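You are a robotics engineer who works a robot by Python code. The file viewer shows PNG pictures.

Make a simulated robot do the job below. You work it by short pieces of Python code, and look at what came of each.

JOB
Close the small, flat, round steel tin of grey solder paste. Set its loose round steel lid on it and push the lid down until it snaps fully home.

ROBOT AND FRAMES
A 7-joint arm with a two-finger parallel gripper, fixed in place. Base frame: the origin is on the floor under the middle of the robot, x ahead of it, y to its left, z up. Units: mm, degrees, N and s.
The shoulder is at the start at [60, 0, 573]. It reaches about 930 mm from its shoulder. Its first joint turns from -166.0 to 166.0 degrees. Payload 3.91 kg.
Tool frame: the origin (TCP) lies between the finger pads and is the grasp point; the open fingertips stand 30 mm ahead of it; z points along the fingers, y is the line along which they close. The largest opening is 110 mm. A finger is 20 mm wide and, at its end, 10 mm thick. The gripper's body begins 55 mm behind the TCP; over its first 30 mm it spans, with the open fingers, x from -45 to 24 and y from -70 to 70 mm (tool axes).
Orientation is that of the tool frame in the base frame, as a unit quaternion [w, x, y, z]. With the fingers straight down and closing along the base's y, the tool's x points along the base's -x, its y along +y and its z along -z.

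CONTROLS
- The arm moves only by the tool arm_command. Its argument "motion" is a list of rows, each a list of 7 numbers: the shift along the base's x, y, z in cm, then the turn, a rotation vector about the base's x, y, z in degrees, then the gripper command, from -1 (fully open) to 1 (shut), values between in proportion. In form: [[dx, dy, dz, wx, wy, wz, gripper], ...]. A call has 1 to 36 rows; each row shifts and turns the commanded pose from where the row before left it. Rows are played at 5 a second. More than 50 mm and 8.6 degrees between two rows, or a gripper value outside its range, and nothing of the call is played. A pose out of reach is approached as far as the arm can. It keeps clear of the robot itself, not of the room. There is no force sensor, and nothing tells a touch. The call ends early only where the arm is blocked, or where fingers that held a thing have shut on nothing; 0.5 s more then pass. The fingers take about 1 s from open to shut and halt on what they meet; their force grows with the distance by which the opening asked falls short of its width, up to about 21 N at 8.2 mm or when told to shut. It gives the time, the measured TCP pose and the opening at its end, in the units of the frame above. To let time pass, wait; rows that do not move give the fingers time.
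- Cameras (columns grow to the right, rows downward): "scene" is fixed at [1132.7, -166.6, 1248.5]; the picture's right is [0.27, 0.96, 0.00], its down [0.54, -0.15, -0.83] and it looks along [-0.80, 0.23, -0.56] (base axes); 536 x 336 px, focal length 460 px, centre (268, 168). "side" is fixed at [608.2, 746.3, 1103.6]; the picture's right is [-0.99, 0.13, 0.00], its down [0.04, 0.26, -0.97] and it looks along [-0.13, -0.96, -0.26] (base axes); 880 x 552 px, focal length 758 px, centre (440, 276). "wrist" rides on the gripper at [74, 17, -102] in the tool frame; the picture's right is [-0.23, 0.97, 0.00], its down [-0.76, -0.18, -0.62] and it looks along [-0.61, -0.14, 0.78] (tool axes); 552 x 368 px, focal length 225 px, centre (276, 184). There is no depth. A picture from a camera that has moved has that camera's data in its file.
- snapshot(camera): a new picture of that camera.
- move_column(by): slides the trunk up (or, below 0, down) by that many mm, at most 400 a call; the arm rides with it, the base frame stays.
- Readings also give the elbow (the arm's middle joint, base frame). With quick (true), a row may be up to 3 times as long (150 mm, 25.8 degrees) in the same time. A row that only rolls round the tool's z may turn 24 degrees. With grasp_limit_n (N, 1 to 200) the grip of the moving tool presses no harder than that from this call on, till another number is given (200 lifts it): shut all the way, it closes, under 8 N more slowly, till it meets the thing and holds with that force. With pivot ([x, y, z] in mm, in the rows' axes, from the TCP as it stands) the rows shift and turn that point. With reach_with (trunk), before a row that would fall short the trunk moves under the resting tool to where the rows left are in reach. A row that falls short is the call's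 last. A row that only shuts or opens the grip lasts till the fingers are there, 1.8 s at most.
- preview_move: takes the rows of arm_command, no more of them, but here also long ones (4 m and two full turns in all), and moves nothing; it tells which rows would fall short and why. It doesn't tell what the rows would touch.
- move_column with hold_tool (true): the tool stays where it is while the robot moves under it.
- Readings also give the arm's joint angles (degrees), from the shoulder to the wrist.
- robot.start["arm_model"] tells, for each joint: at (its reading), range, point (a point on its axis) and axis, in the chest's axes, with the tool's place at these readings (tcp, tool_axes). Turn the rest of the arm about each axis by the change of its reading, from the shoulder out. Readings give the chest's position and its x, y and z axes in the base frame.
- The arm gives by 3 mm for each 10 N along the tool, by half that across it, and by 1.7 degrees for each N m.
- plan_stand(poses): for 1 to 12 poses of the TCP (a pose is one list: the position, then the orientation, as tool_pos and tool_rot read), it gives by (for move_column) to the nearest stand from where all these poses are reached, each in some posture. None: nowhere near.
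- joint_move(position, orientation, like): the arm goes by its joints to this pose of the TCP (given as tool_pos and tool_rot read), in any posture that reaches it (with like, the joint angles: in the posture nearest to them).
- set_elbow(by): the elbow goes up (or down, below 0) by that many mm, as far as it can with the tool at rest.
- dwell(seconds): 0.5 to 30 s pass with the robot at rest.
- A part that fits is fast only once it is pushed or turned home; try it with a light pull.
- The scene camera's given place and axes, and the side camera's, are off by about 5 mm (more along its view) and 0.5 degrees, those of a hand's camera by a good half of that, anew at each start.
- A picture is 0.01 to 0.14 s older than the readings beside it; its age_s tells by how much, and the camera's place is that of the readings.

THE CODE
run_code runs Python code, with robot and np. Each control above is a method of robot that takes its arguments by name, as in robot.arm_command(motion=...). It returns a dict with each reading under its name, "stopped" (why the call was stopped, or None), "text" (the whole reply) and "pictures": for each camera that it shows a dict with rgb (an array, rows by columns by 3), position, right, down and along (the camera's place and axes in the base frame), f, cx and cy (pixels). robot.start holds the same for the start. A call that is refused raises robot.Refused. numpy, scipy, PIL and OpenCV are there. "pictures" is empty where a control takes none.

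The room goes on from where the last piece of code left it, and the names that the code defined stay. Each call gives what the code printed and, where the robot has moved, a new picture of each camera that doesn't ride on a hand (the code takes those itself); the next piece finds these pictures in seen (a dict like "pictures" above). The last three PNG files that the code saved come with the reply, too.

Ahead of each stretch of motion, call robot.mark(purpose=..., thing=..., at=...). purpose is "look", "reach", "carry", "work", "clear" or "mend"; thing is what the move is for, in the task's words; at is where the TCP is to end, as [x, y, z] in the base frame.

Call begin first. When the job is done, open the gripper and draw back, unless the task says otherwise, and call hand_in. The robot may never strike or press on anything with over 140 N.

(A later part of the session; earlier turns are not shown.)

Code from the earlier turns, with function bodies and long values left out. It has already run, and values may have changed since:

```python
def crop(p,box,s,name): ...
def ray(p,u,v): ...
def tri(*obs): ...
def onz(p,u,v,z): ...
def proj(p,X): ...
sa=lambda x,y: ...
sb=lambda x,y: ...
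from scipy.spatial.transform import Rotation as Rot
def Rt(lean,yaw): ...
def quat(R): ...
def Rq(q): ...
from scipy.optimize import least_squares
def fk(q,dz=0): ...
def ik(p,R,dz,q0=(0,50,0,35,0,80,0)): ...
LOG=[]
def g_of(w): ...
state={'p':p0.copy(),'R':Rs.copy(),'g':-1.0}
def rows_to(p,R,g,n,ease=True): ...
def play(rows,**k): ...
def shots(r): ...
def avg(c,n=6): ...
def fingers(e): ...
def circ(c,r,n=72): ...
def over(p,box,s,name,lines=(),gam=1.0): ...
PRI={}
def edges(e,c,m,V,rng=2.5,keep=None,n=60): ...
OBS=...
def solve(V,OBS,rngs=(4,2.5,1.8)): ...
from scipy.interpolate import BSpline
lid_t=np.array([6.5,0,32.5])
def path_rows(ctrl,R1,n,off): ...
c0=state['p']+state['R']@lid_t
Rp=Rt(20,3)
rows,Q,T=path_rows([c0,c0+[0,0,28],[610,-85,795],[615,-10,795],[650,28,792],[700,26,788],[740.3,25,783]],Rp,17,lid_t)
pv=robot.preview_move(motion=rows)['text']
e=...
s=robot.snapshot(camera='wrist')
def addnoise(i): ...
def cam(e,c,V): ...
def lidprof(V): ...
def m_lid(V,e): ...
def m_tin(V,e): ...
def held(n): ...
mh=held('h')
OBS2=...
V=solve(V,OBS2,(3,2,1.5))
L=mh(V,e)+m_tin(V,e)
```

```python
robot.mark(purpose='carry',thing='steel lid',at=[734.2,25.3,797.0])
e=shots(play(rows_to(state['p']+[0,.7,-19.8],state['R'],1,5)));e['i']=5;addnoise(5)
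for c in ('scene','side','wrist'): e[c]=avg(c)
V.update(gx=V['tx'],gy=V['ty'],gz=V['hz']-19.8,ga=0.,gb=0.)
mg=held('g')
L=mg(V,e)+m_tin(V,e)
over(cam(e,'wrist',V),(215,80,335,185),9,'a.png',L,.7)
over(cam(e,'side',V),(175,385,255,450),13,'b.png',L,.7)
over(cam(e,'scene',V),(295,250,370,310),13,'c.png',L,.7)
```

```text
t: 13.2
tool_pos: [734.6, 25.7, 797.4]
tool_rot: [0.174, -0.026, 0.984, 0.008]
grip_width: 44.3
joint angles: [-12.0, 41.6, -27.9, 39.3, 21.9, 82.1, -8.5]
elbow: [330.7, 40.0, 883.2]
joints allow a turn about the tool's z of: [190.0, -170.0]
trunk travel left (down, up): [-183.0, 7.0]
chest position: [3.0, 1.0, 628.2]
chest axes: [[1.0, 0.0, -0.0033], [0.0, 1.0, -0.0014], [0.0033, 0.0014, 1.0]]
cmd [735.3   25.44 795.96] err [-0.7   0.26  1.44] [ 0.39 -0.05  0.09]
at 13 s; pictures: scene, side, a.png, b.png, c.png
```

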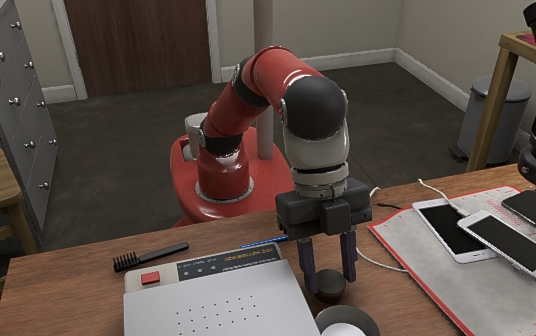

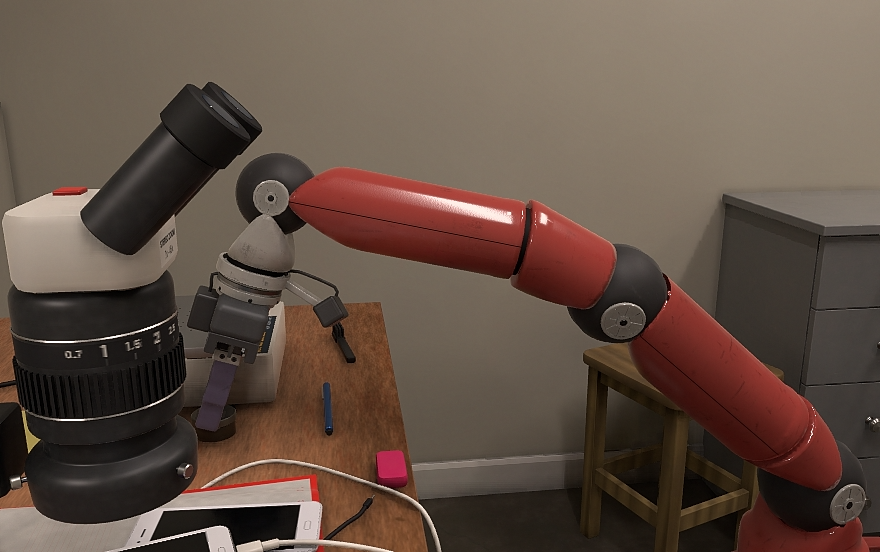

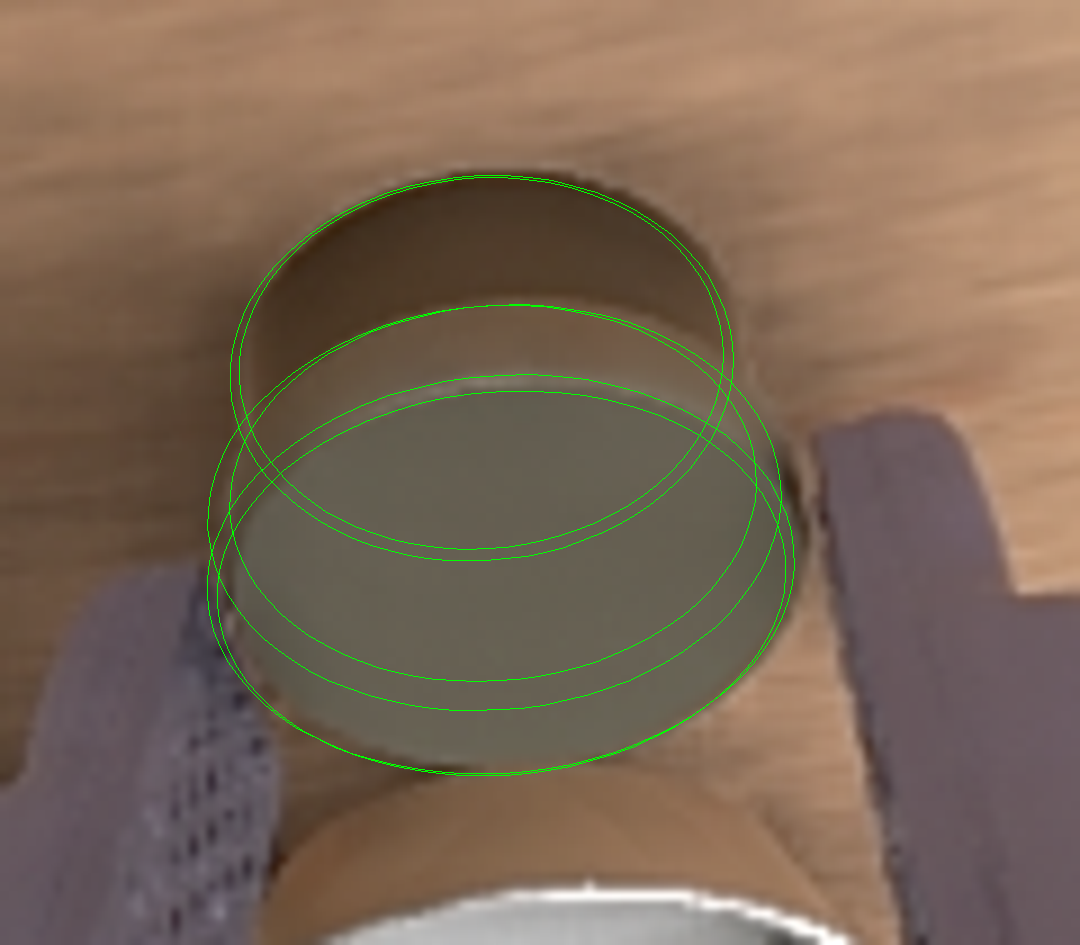

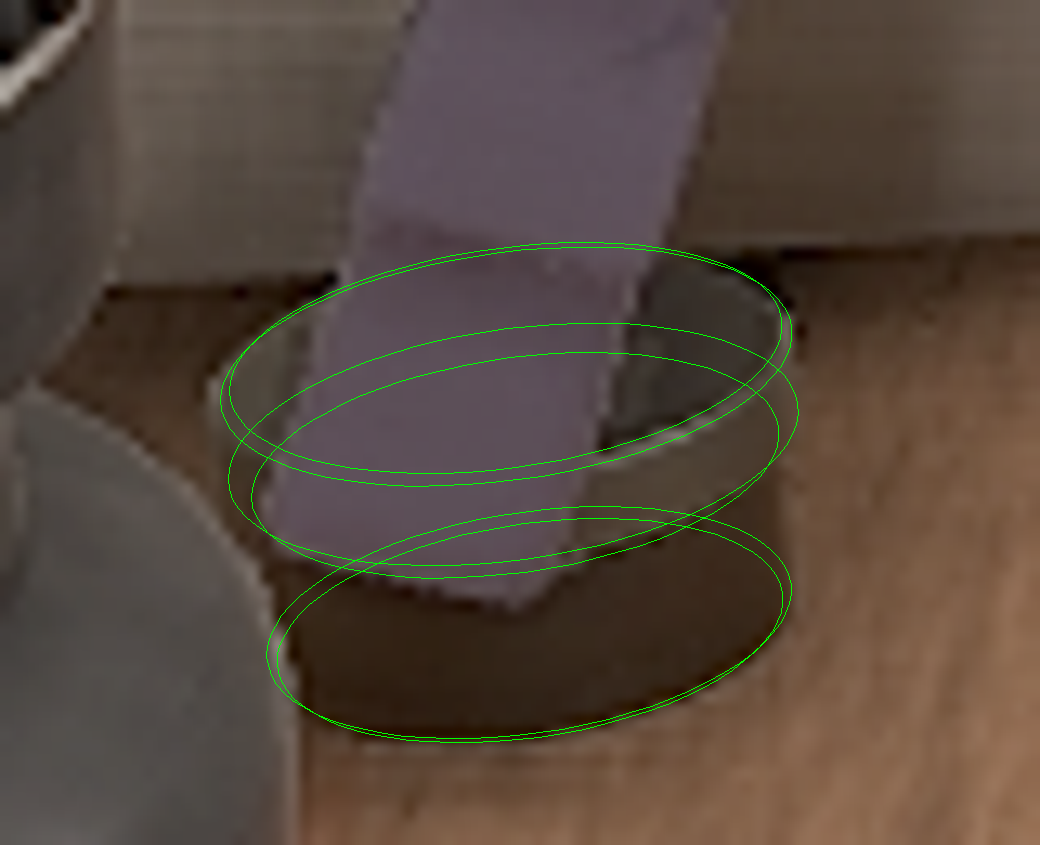

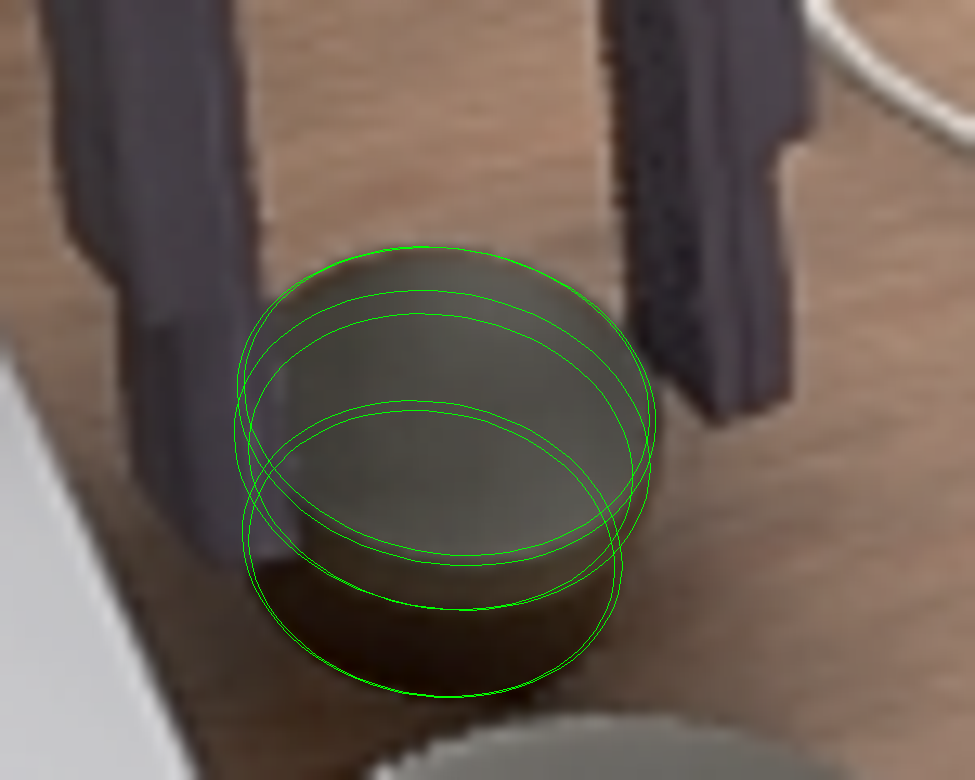

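```python
V.update(n51=-.7,n50=.4,gx=V['tx']+.4,gy=V['ty']+.4)
OBS3=OBS2+[(5,'wrist',m_tin,lambda q,n:q[1]<118),(5,'wrist',mg,lambda q,n:q[0]>246),
(5,'side',mg,lambda q,n:(q[0]<195 and q[1]<423) or (q[0]>227 and 410<q[1]<418) or (222<q[0]<232 and q[1]>418)),
(5,'scene',mg,lambda q,n:q[0]>320 and not(q[0]>341 and q[1]<280))]
V=solve(V,OBS3,(2,1.5))
print('lid - tin',V['gx']-V['tx'],V['gy']-V['ty'],V['gz']-V['zt']-V['th'])
L=mg(V,e)+m_tin(V,e)
over(cam(e,'wrist',V),(215,80,335,185),9,'a.png',L,.7)
```

```text
scenet0=-1.04±2.20, scener0=-0.17±0.15, scenet1=1.39±1.92, scener1=-0.25±0.18, scenet2=14.44±1.52, scener2=0.41±0.12, sidet0=-0.74±2.04, sider0=-0.01±0.08, sidet1=1.89±1.04, sider1=-0.01±0.14, sidet2=0.26±1.41, sider2=0.14±0.08, wristt0=0.52±0.70, wristr0=0.04±0.17, wristt1=0.86±0.59, wristr1=0.08±0.20, wristt2=-3.58±0.58, wristr2=-0.01±0.15, zt=749.44±0.31, lx=609.46±0.28, ly=-91.32±0.29, lr=21.26±0.09, lh=7.22±0.20, tx=739.60±0.44, ty=24.56±0.48, tr=19.60±0.09, th=13.98±0.19, n00=0.15±0.43, n01=0.28±0.46, n02=-0.76±0.74, n10=0.05±0.41, n11=0.32±0.42, n12=0.47±0.52, n20=0.23±0.43, n21=-0.65±0.44, n22=-0.54±0.50, n30=0.00±0.60, n31=0.00±0.60, n32=-0.00±0.60, n40=-0.44±0.48, n41=0.46±0.49, n42=0.08±0.48, hx=739.71±0.46, hy=23.78±0.51, hz=785.07±0.36, ha=0.21±0.52, hb=0.42±0.43, n50=-0.18±0.45, n51=-0.53±0.49, n52=0.64±0.59, gx=739.91±0.46, gy=24.97±0.50, gz=765.23±0.38, ga=0.31±0.55, gb=-0.17±0.48
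[(36, 0.69), (38, 0.71), (53, 0.72), (37, 0.7), (36, 0.88), (53, 0.56), (48, 0.51), (48, 0.6), (32, 0.68), (41, 0.48), (23, 0.77), (31, 0.28), (46, 0.68), (22, 0.39), (22, 0.37), (38, 0.45), (12, 0.72), (33, 0.37)]
lid - tin 0.3172312923308027 0.4082650686589915 1.8084691951862268
at 13 s; pictures: a.png
```

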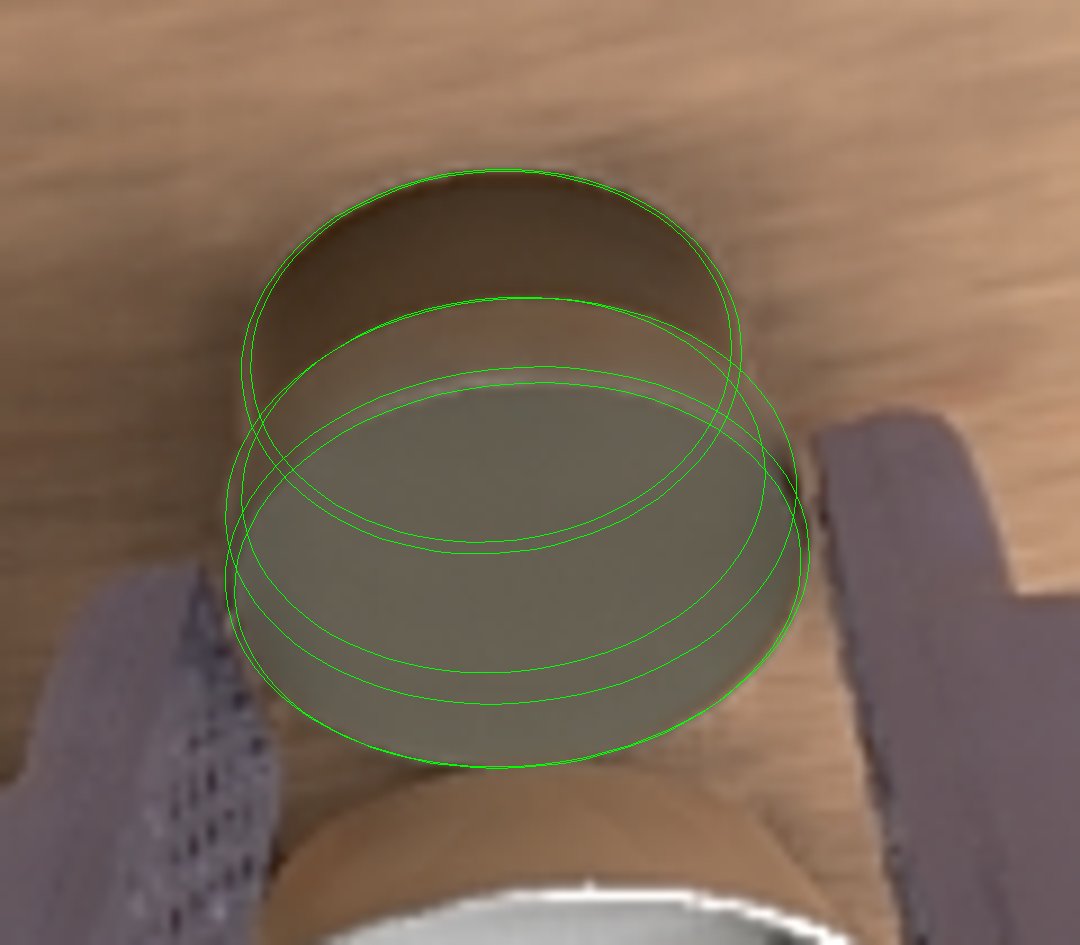

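```python
robot.mark(purpose='carry',thing='steel lid',at=[734.2,25.3,789.0])
e=shots(play([[-.035,-.04,-.08,0,0,0,1]]+[[0,0,-.19,0,0,0,1]]*4));e['i']=6;addnoise(6)
for c in ('scene','side','wrist'): e[c]=avg(c)
def m_home(V,e): return [circ([V['tx'],V['ty'],V['zt']+V['th']+1-V['lh']+h],r) for r,h in lidprof(V)]
def show(e,L):
    over(cam(e,'wrist',V),(215,80,335,185),9,'a.png',L,.7)
    over(cam(e,'side',V),(175,385,255,450),13,'b.png',L,.6)
    over(cam(e,'scene',V),(295,250,370,310),13,'c.png',L,.6)
show(e,m_home(V,e)[::2]+m_tin(V,e)[:1])
```

```text
t: 14.5
tool_pos: [733.5, 25.5, 794.9]
tool_rot: [0.18, -0.028, 0.983, 0.007]
grip_width: 44.4
joint angles: [-12.7, 40.6, -28.0, 41.9, 21.6, 79.9, -9.1]
elbow: [325.8, 43.0, 891.9]
joints allow a turn about the tool's z of: [190.0, -170.0]
trunk travel left (down, up): [-183.0, 7.0]
chest position: [3.2, 1.3, 627.5]
chest axes: [[1.0, 0.0002, -0.0021], [-0.0002, 1.0, -0.0015], [0.0021, 0.0015, 1.0]]
cmd [734.95  25.04 787.56] err [-1.45  0.46  7.34] [ 0.25 -0.75  0.3 ]
at 15 s; pictures: scene, side, a.png, b.png, c.png
```

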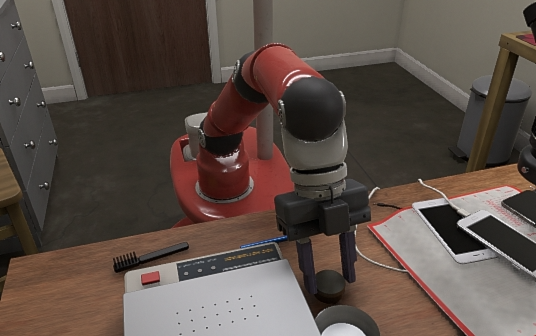

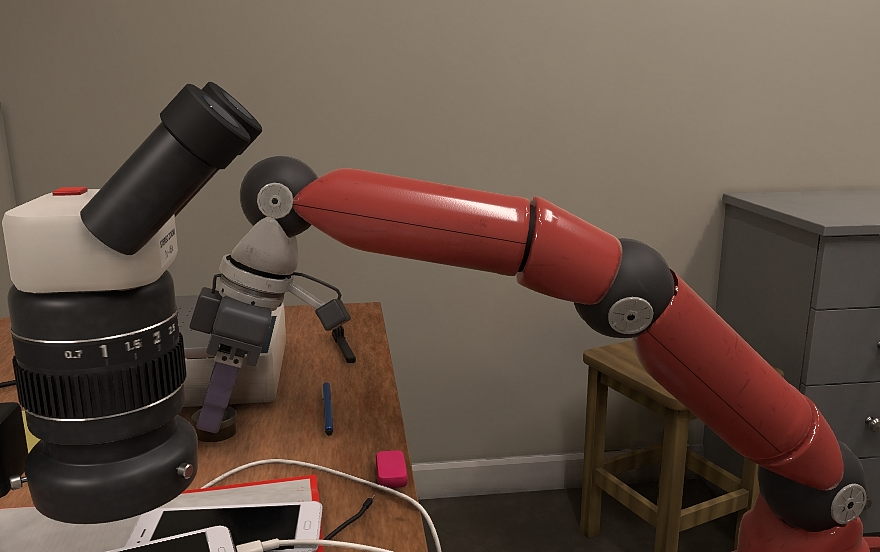

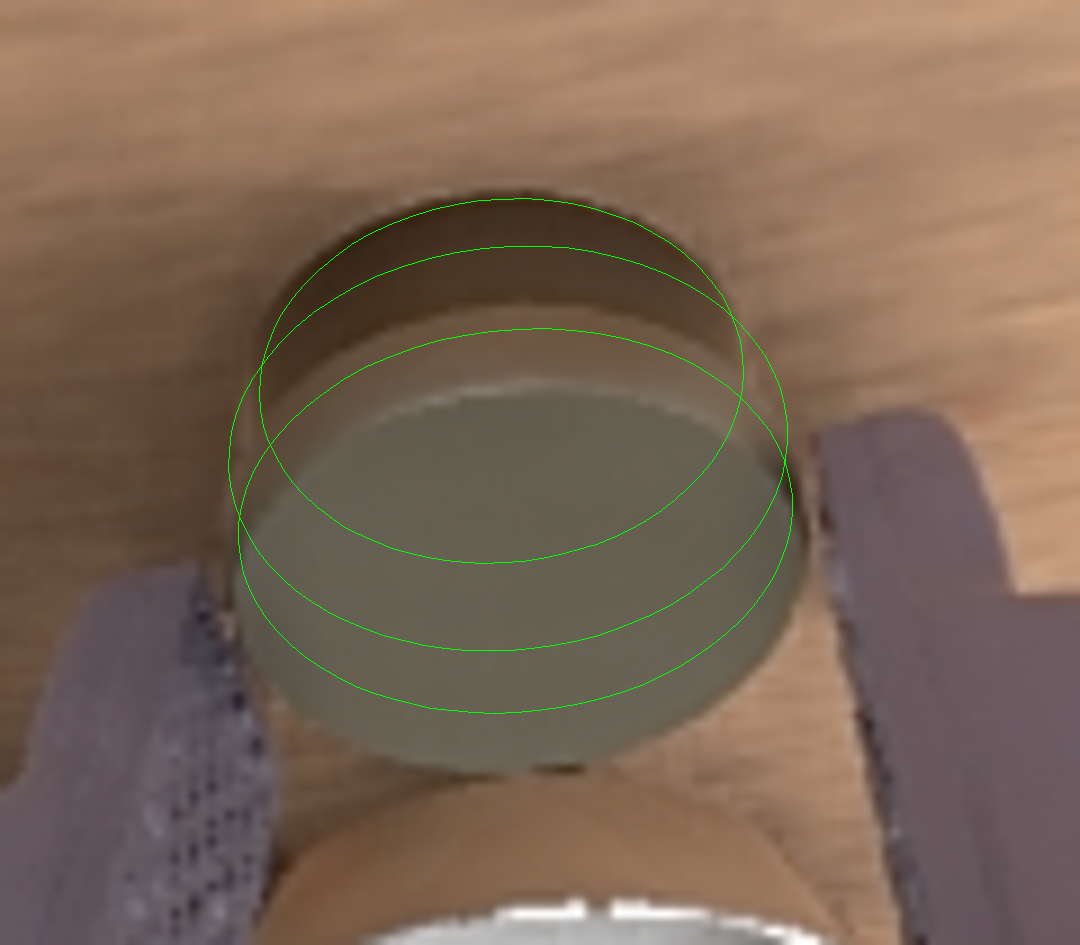

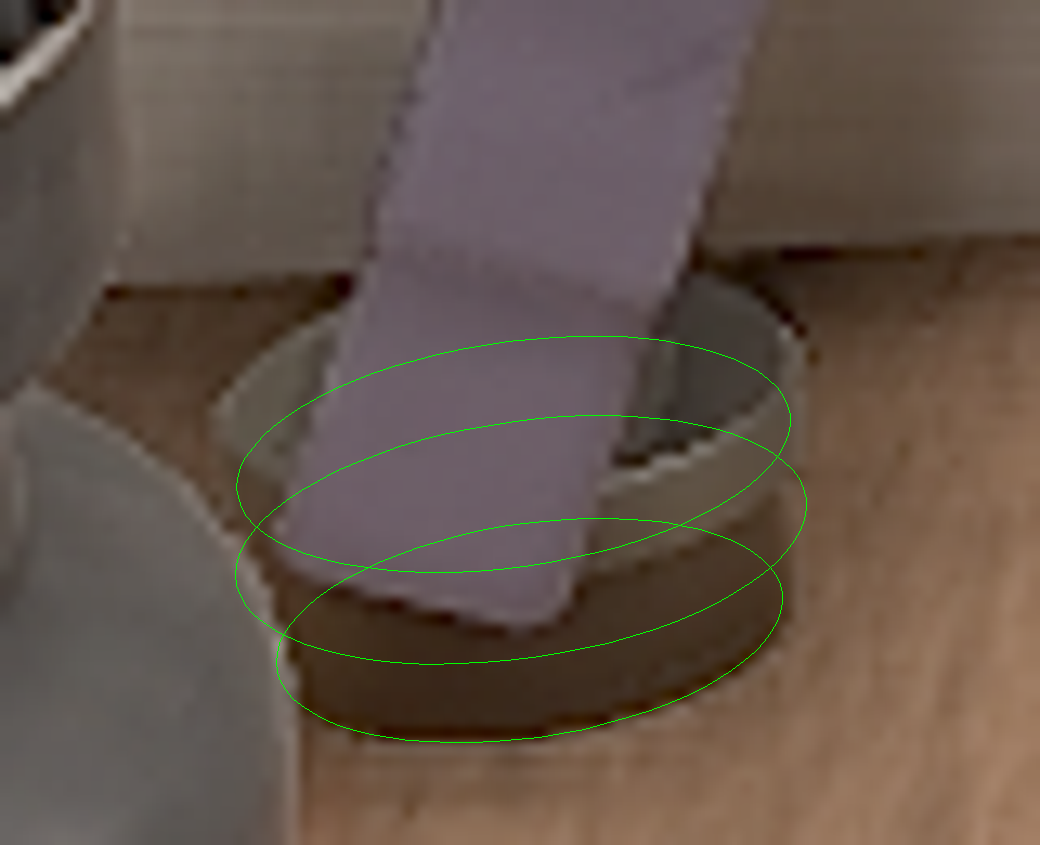

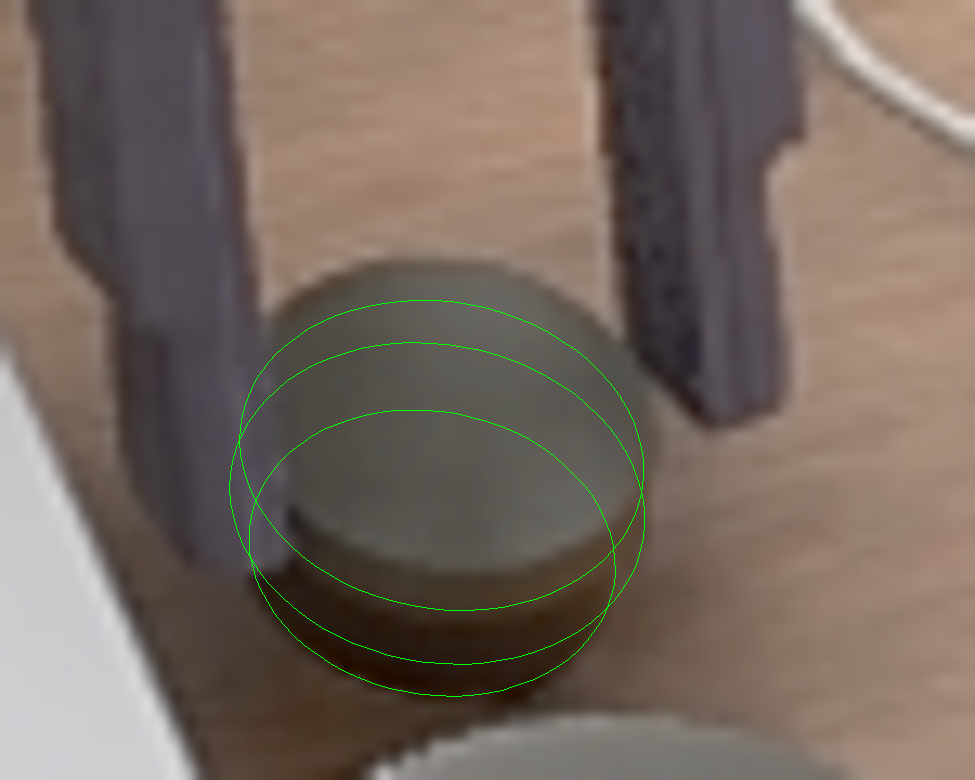

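```python
V.update(kx=V['tx'],ky=V['ty'],kz=763.3,ka=0.,kb=0.,n60=-.8,n62=.3)
mk=held('k')
OBS4=OBS3+[(6,'wrist',m_tin,lambda q,n:q[1]<118),(6,'wrist',mk,lambda q,n:q[0]>246),
(6,'side',mk,lambda q,n:(q[0]<199 and q[1]<421) or (q[0]>229 and q[1]<418) or (222<q[0]<232 and q[1]>418)),
(6,'scene',mk,lambda q,n:q[0]>320 and not(q[0]>341 and q[1]<281))]
V=solve(V,OBS4,(2,1.5))
print('lid - tin',V['kx']-V['tx'],V['ky']-V['ty'],V['kz']-V['zt']-V['th'])
show(e,mk(V,e)[::2]+m_tin(V,e)[:1])
```

```text
scenet0=-1.38±2.18, scener0=-0.13±0.15, scenet1=1.98±1.90, scener1=-0.23±0.18, scenet2=15.13±1.46, scener2=0.43±0.11, sidet0=-0.07±1.99, sider0=-0.02±0.07, sidet1=1.80±1.00, sider1=-0.06±0.14, sidet2=0.81±1.38, sider2=0.16±0.07, wristt0=0.56±0.70, wristr0=0.04±0.17, wristt1=0.92±0.56, wristr1=0.09±0.21, wristt2=-3.62±0.53, wristr2=-0.01±0.15, zt=749.46±0.30, lx=609.45±0.28, ly=-91.33±0.30, lr=21.27±0.08, lh=7.24±0.18, tx=739.48±0.43, ty=24.42±0.45, tr=19.58±0.09, th=13.99±0.18, n00=0.11±0.42, n01=0.24±0.44, n02=-0.82±0.73, n10=0.00±0.40, n11=0.24±0.40, n12=0.45±0.49, n20=0.18±0.42, n21=-0.72±0.43, n22=-0.55±0.47, n30=0.00±0.60, n31=-0.00±0.60, n32=-0.00±0.60, n40=-0.51±0.45, n41=0.27±0.40, n42=-0.05±0.46, hx=739.62±0.45, hy=23.61±0.47, hz=785.03±0.35, ha=0.30±0.52, hb=0.43±0.42, n50=-0.25±0.44, n51=-0.73±0.41, n52=0.52±0.53, gx=739.83±0.45, gy=24.80±0.48, gz=765.21±0.37, ga=0.28±0.55, gb=-0.12±0.47, n60=0.25±0.43, n61=0.33±0.40, n62=0.23±0.47, kx=739.61±0.44, ky=24.74±0.47, kz=763.63±0.37, ka=-1.14±0.53, kb=-0.23±0.41
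[(39, 0.7), (38, 0.71), (53, 0.73), (37, 0.69), (35, 0.8), (53, 0.56), (48, 0.5), (49, 0.6), (32, 0.68), (42, 0.49), (23, 0.79), (31, 0.28), (46, 0.67), (22, 0.41), (22, 0.36), (38, 0.44), (12, 0.68), (33, 0.37), (22, 0.48), (42, 0.59), (20, 0.72), (29, 0.62)]
lid - tin 0.1307399488783858 0.318394421964296 0.179664079691495
at 15 s; pictures: a.png, b.png, c.png
```

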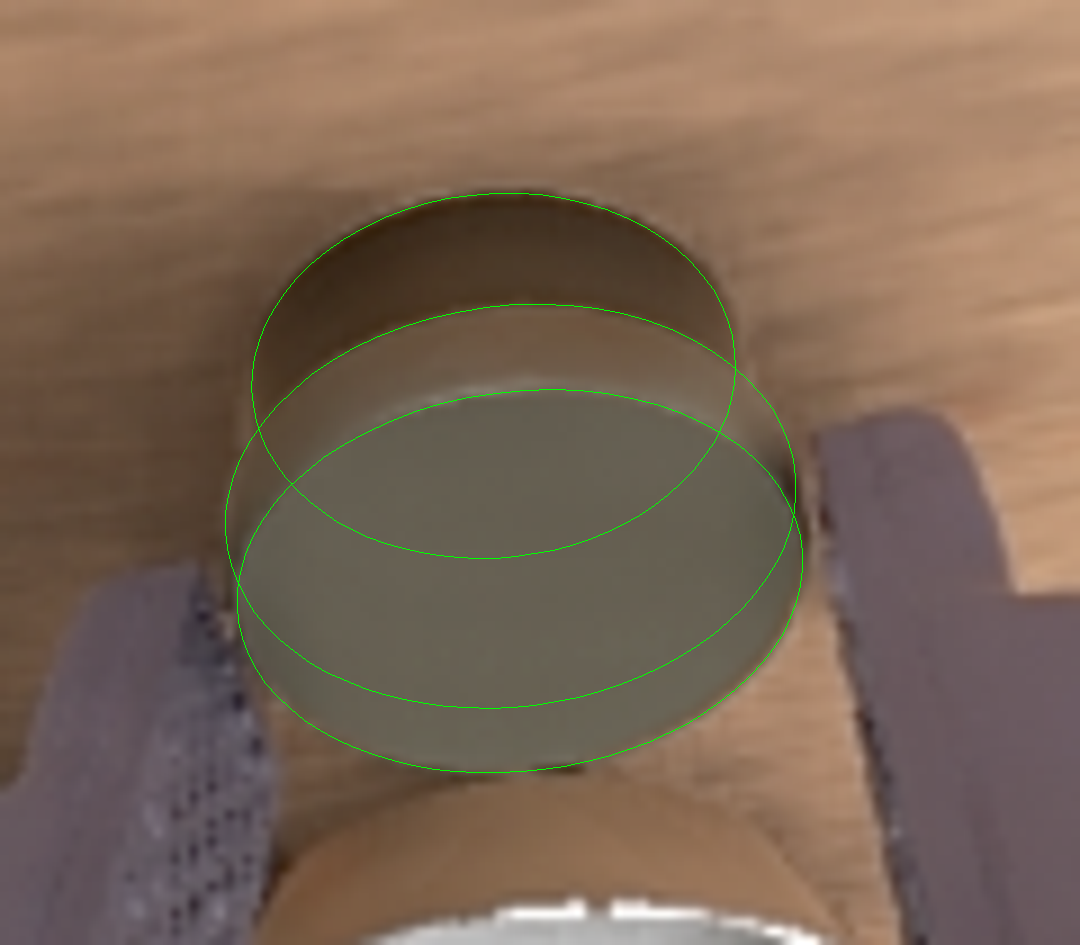

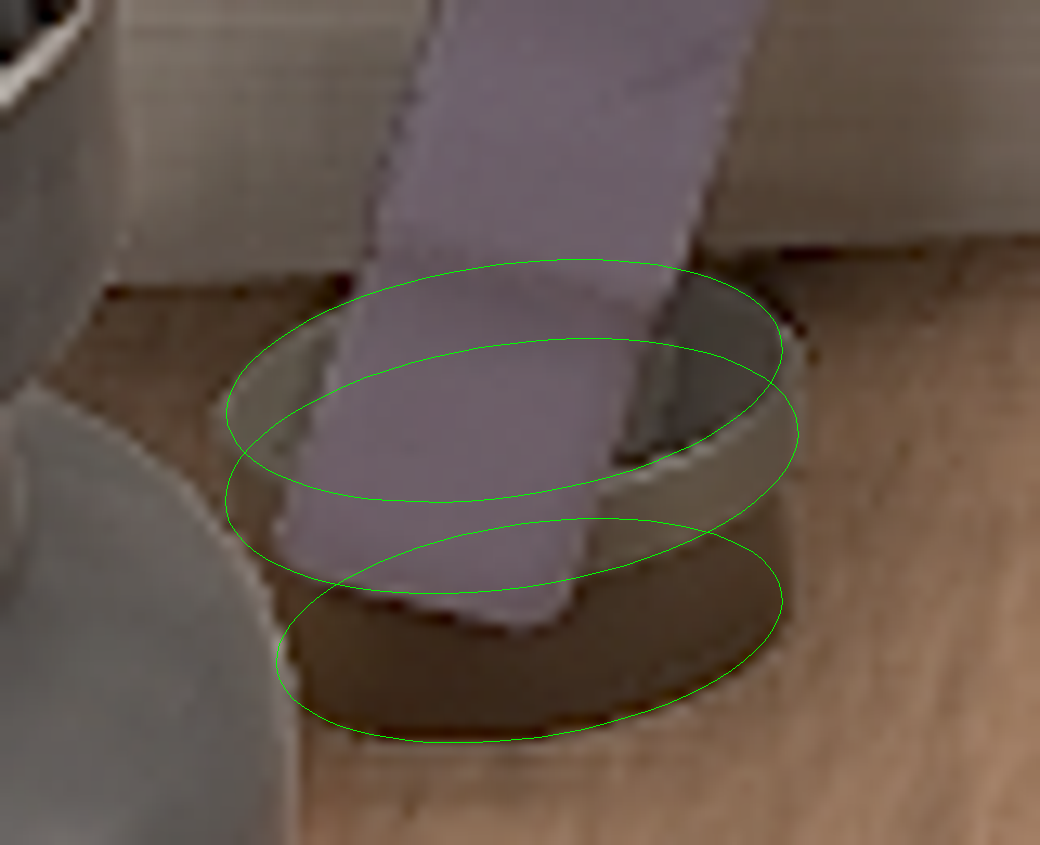

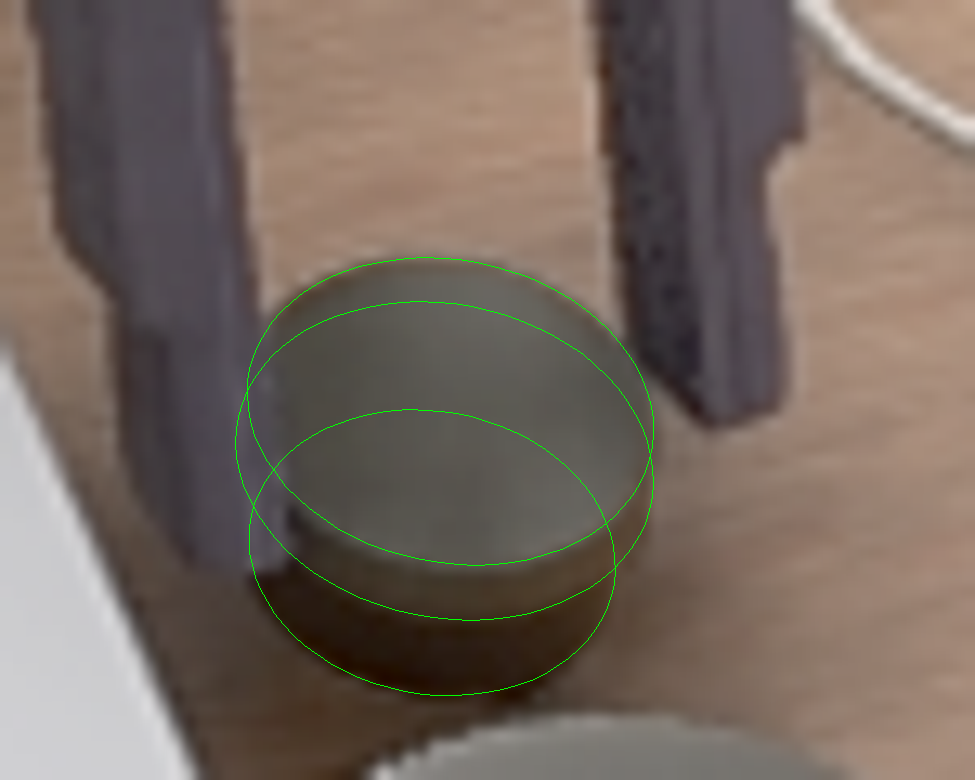

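```python
robot.mark(purpose='work',thing='steel lid',at=[734.0,25.0,789.0])
e=shots(play([[0,-.025,-.05,0,0,0,1],[0,-.025,-.15,0,0,0,1]]+[[0,0,-.17,0,0,0,1]]*3,grasp_limit_n=200));e['i']=7;addnoise(7)
for c in ('scene','side','wrist'): e[c]=avg(c)
show(e,mk(V,e)[::2]+m_tin(V,e)[:1])
```

```text
t: 15.8
tool_pos: [733.4, 24.1, 791.0]
tool_rot: [0.178, -0.024, 0.984, 0.005]
grip_width: 44.3
joint angles: [-13.0, 40.4, -28.1, 43.2, 21.4, 79.0, -9.0]
elbow: [324.5, 44.8, 889.6]
joints allow a turn about the tool's z of: [190.0, -170.0]
trunk travel left (down, up): [-183.0, 7.0]
chest position: [1.3, 1.1, 627.9]
chest axes: [[1.0, -0.0001, -0.0013], [0.0001, 1.0, -0.0015], [0.0013, 0.0015, 1.0]]
cmd [734.95  24.54 780.46] err [-1.55 -0.44 10.54] [ 0.1  -0.5  -0.19]
at 16 s; pictures: scene, side, a.png, b.png, c.png
```

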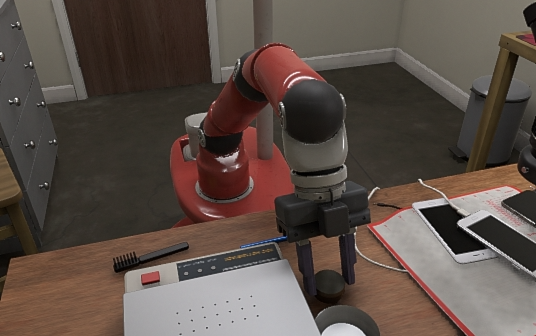

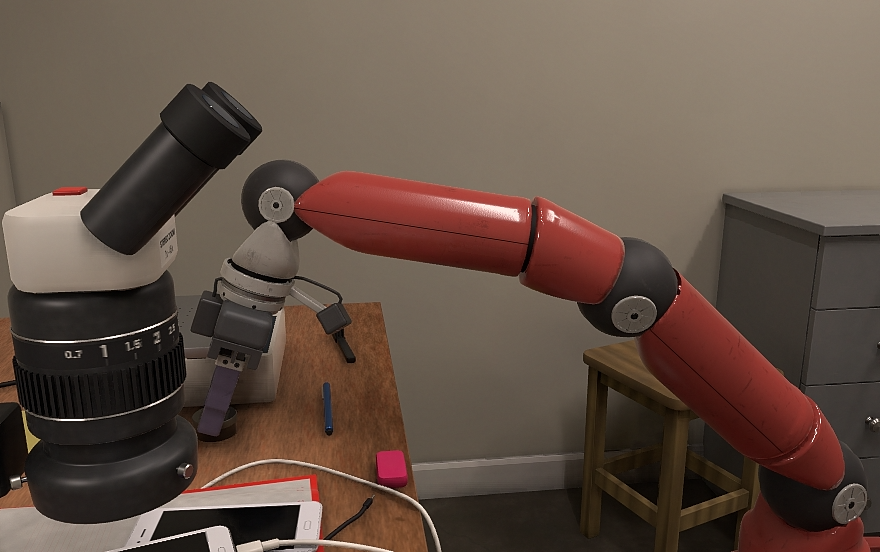

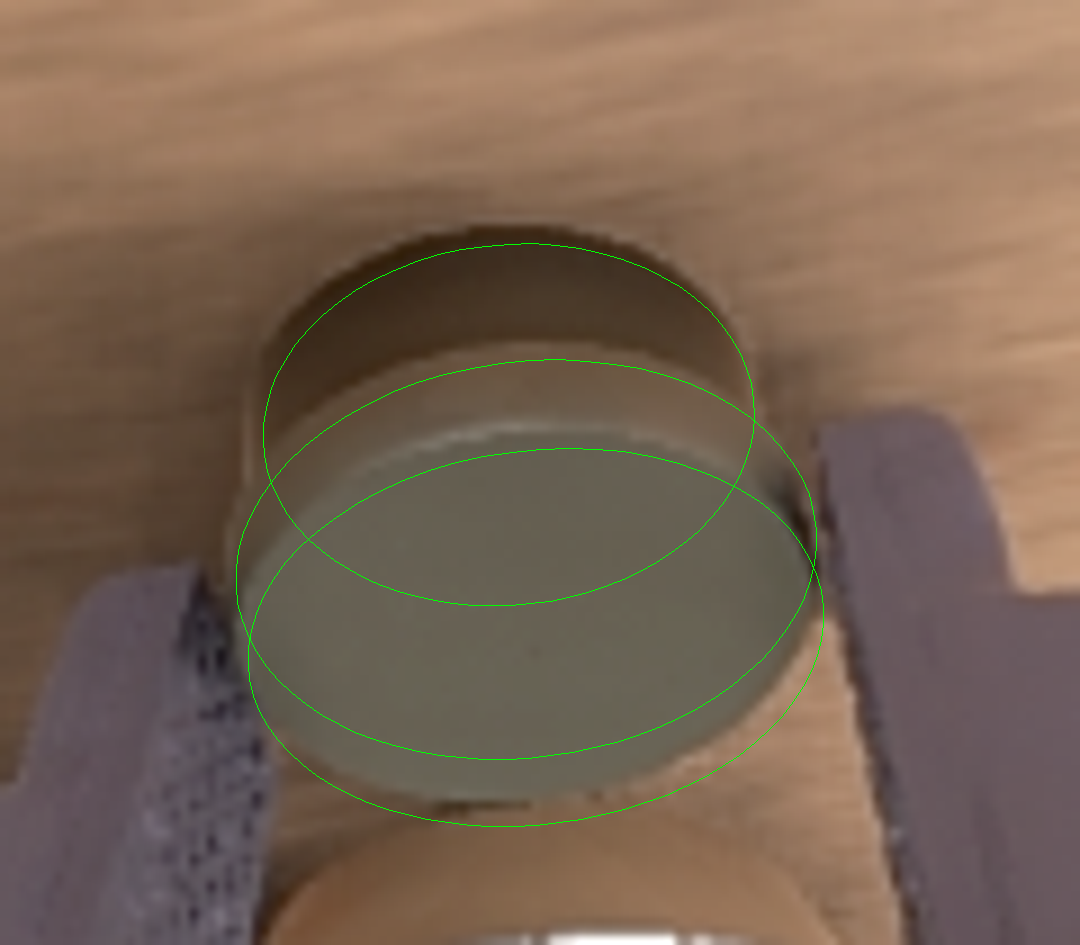

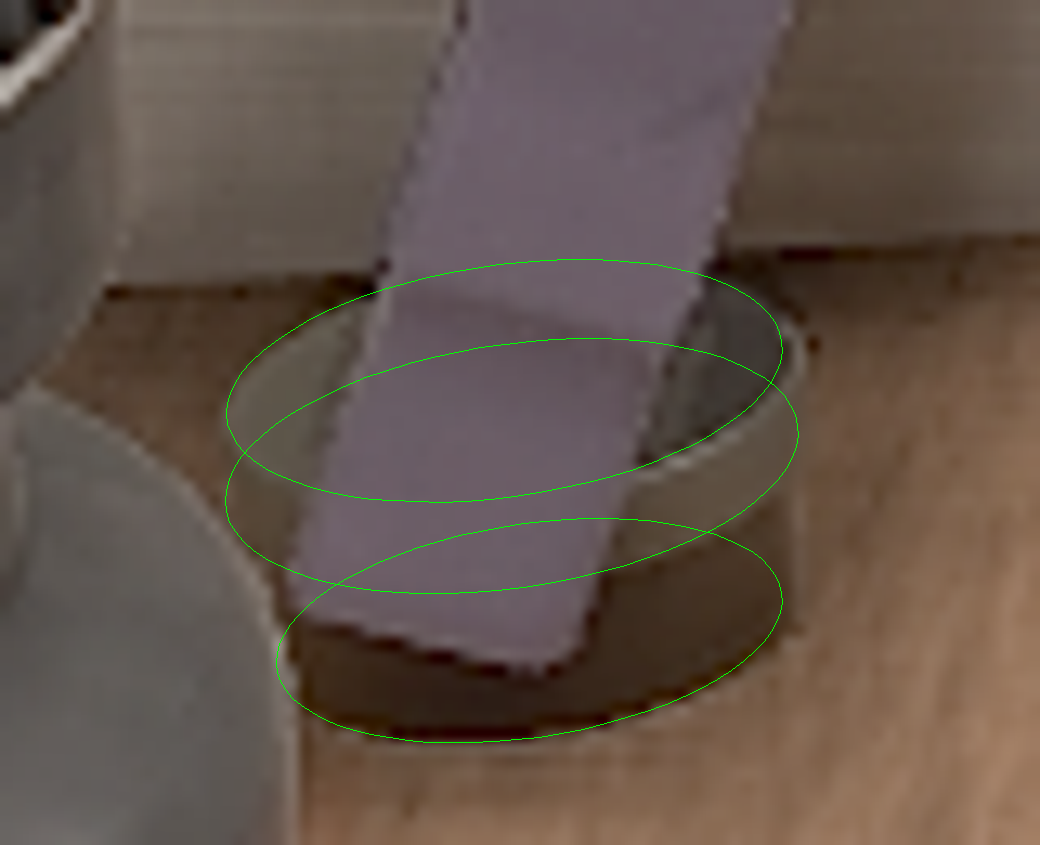

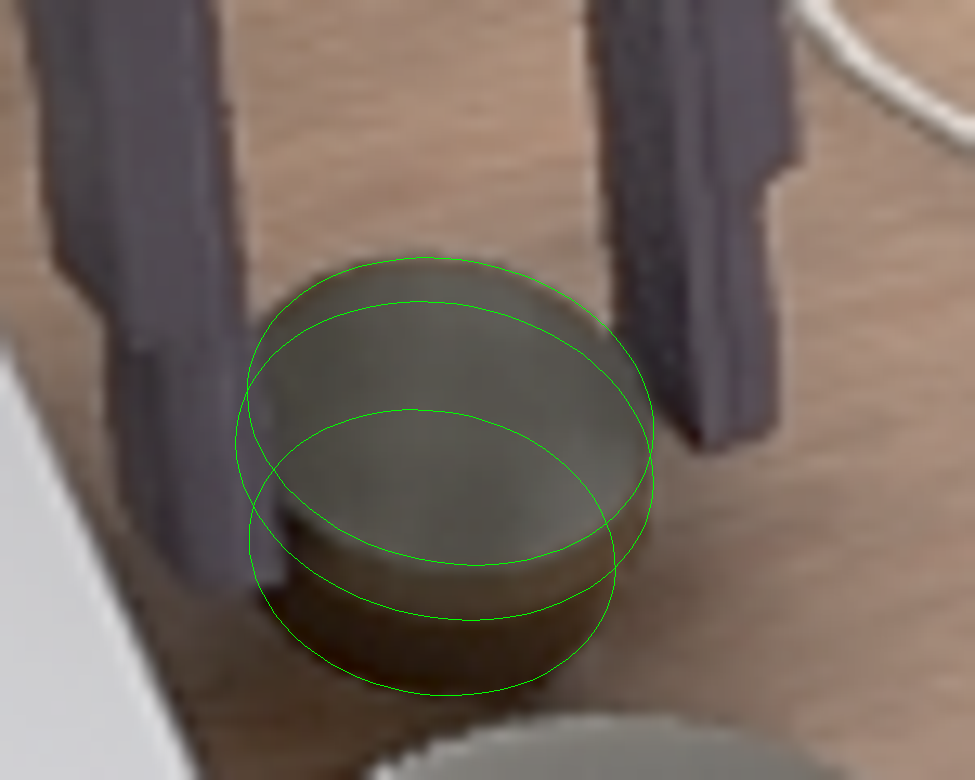

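```python
robot.mark(purpose='reach',thing='steel lid (its top, to press)',at=[738.2,24.5,807.0])
go=g_of(54);gp=g_of(16)
rows=[[0,0,.45,0,0,0,1],[0,0,.35,0,0,0,1],[0,0,0,0,0,0,go],[.05,0,.6,0,0,0,go],[.17,0,.8,0,0,0,go],[.18,0,.42,0,0,0,go],[0,0,0,0,0,0,gp]]
e=shots(play(rows));e['i']=8;addnoise(8)
for c in ('scene','side','wrist'): e[c]=avg(c)
print('low corner',e['p']+e['R']@[10,0,30])
show(e,mk(V,e)[::2]+m_tin(V,e)[:1]+fingers(e))
```

```text
t: 18.3
tool_pos: [738.8, 24.9, 807.8]
tool_rot: [0.173, -0.024, 0.985, 0.005]
grip_width: 16.4
joint angles: [-10.0, 44.2, -27.2, 32.1, 22.1, 86.2, -7.2]
elbow: [342.1, 32.4, 874.5]
joints allow a turn about the tool's z of: [180.0, -170.0]
trunk travel left (down, up): [-183.0, 7.0]
chest position: [2.2, 0.9, 628.2]
chest axes: [[1.0, 0.0, -0.0034], [0.0, 1.0, -0.0013], [0.0034, 0.0013, 1.0]]
cmd [738.95  24.54 806.66] err [-0.15  0.36  1.14] [ 0.08  0.08 -0.19]
low corner [739.61903163  24.98905277 776.18795709]
at 18 s; pictures: scene, side, a.png, b.png, c.png
```

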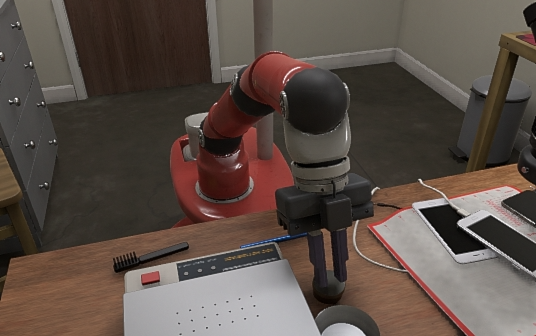

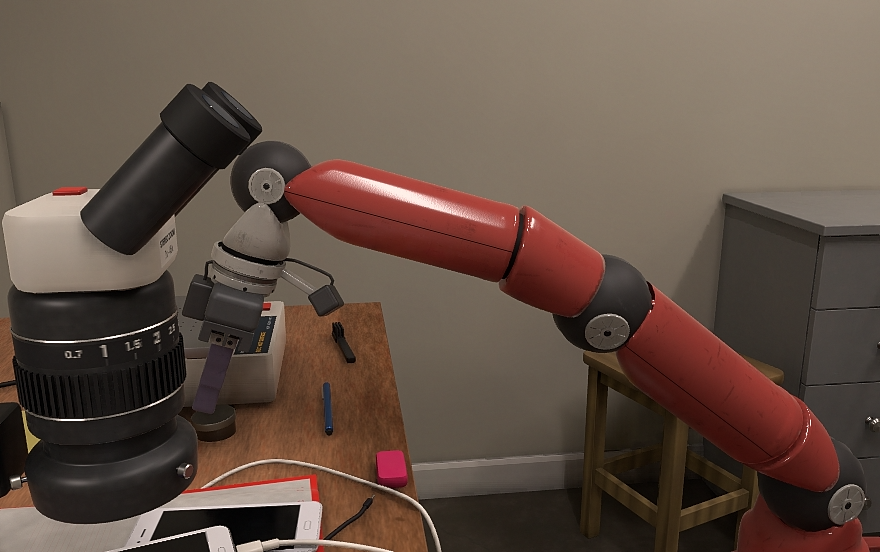

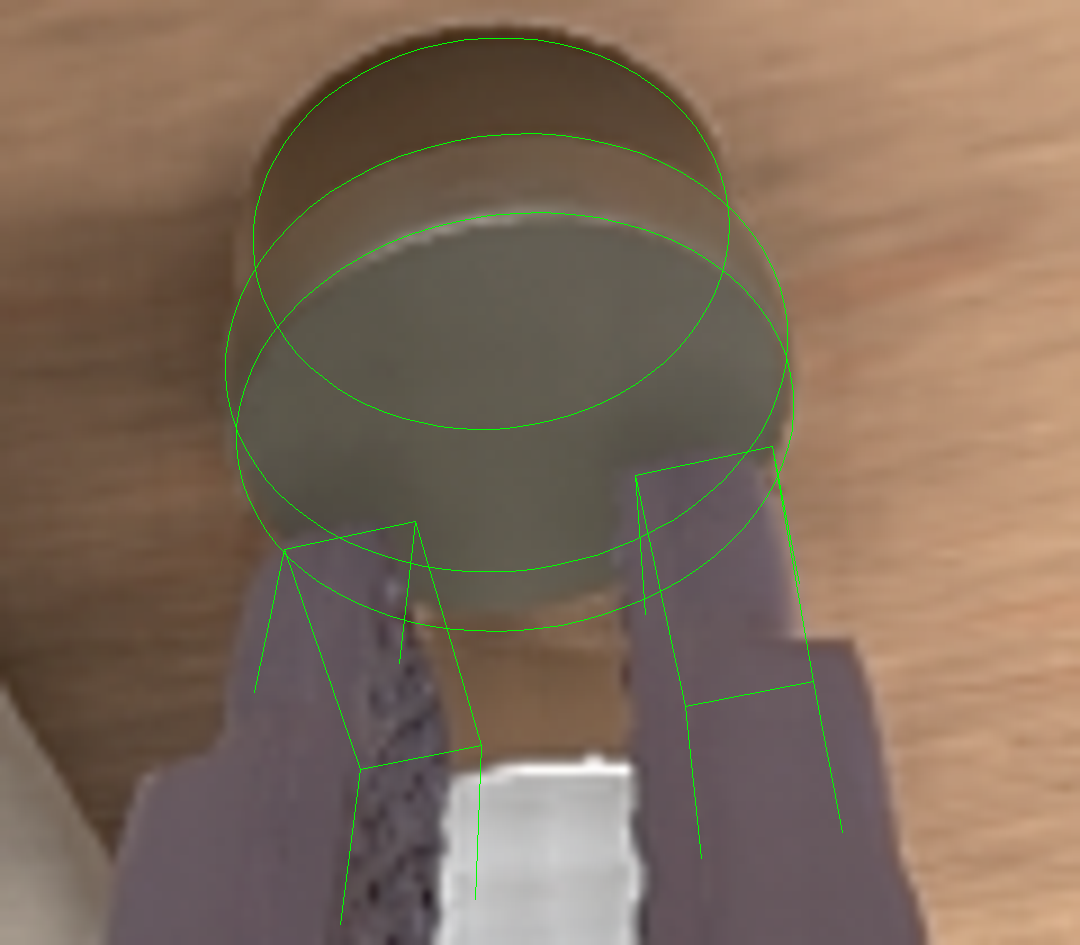

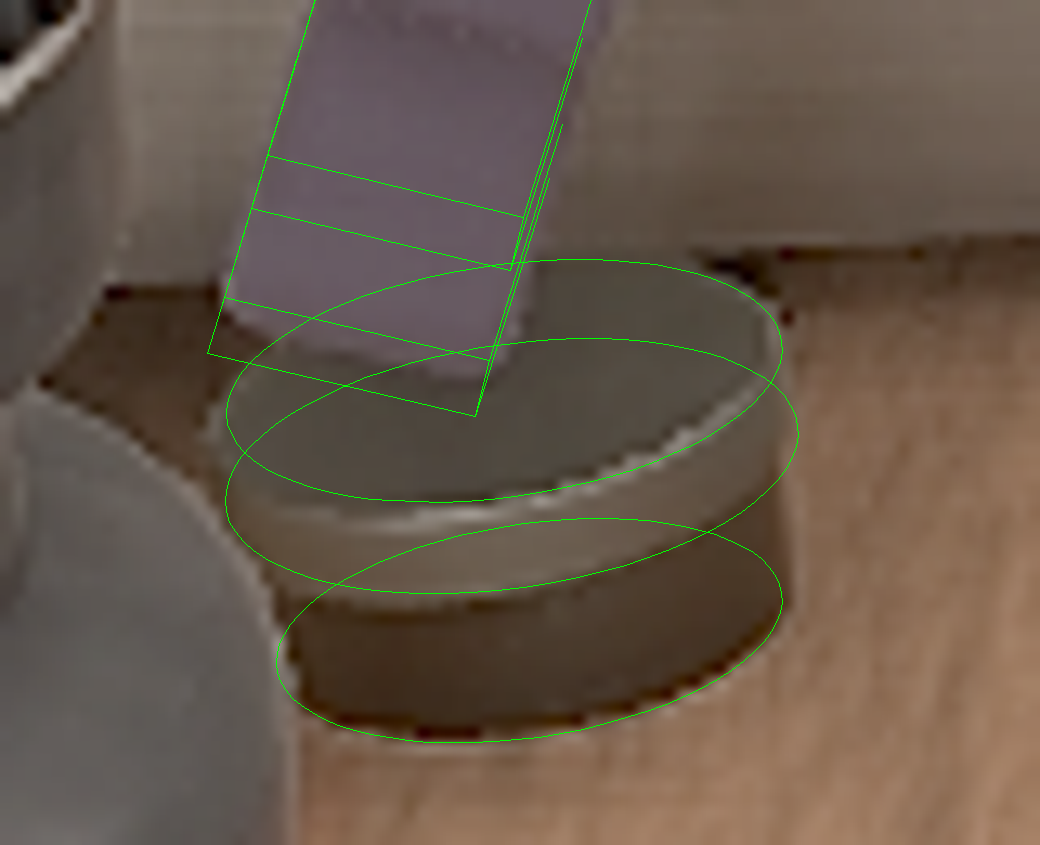

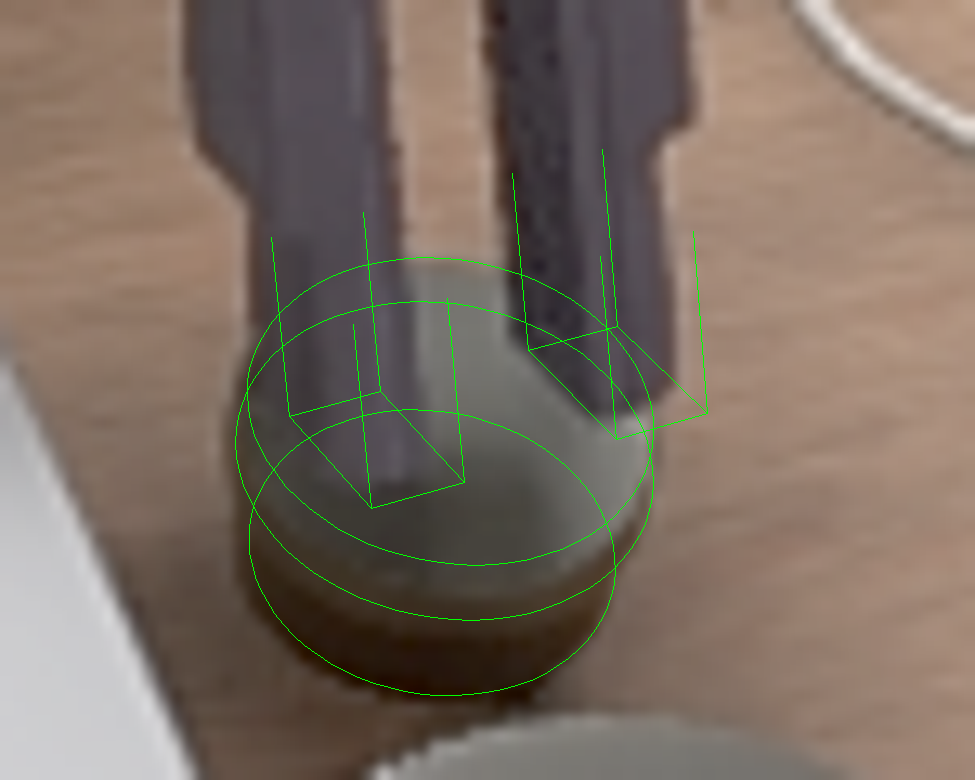

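```python
def tin_at(n):
    def m(V,e): return [circ([V[n+'x'],V[n+'y'],V['zt']+h],r) for r,h in ((V['tr']-.7,0),(V['tr'],.7),(V['tr'],V['th']))]
    return m
def solve_part(V,ks,OBS,rngs=(2.5,1.8,1.5)):
    V=dict(V)
    for rng in rngs:
        E=[edges(LOG[i],c,m,V,rng,k,n=100) for i,c,m,k in OBS]
        def f(x,split=False):
            W={**V,**dict(zip(ks,x))};res=[np.array([(W[k]-PRI[k][0])/PRI[k][1] for k in ks if k in PRI]+[0])]
            for (i,c,m,k),ed in zip(OBS,E):
                if len(ed)==0: continue
                uv=proj(cam(LOG[i],c,W),np.vstack(m(W,LOG[i])))
                res.append(((ed[:,:2]*ed[:,2:]).sum(1)-(uv@ed[:,2:].T).max(0))/.4)
            return res if split else np.concatenate(res)
        r=least_squares(f,[V[k] for k in ks],loss='soft_l1');V.update(zip(ks,r.x))
    sd=np.sqrt(np.diag(np.linalg.pinv(r.jac.T@r.jac)))
    print(', '.join(f'{k}={V[k]:.2f}±{s:.2f}' for k,s in zip(ks,sd)))
    print([(len(a),round(float(np.sqrt((a**2).mean())),2)) for a in f(r.x,True)])
    return V
V.update(mx=740,my=23.5,mz=762.5,ma=0.,mb=4.,ux=739.2,uy=23.5)
mm,mu=held('m'),tin_at('u')
O=[(8,'wrist',mu,lambda q,n:q[1]<101),(8,'wrist',mm,lambda q,n:q[1]<128 or 263<q[0]<282),
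(8,'side',mm,lambda q,n:not(191<q[0]<217 and q[1]<415)),(8,'side',mu,lambda q,n:q[0]>199 and q[1]>425),
(8,'scene',mm,lambda q,n:q[1]>284 or 327<q[0]<332),(8,'scene',mu,lambda q,n:292<q[1]<302)]
V=solve_part(V,['mx','my','mz','ma','mb','ux','uy','n80','n81','n82'],O)
show(e,mm(V,e)[::2]+mu(V,e)[::2])
```

```text
mx=740.09±0.11, my=23.37±0.14, mz=763.13±0.12, ma=-3.33±0.41, mb=3.94±0.36, ux=739.65±0.10, uy=23.51±0.11, n80=0.49±0.33, n81=-0.78±0.12, n82=0.75±0.46
[(4, 0.99), (37, 0.44), (49, 0.69), (65, 1.09), (39, 0.66), (27, 1.39), (27, 0.9)]
at 18 s; pictures: a.png, b.png, c.png
```

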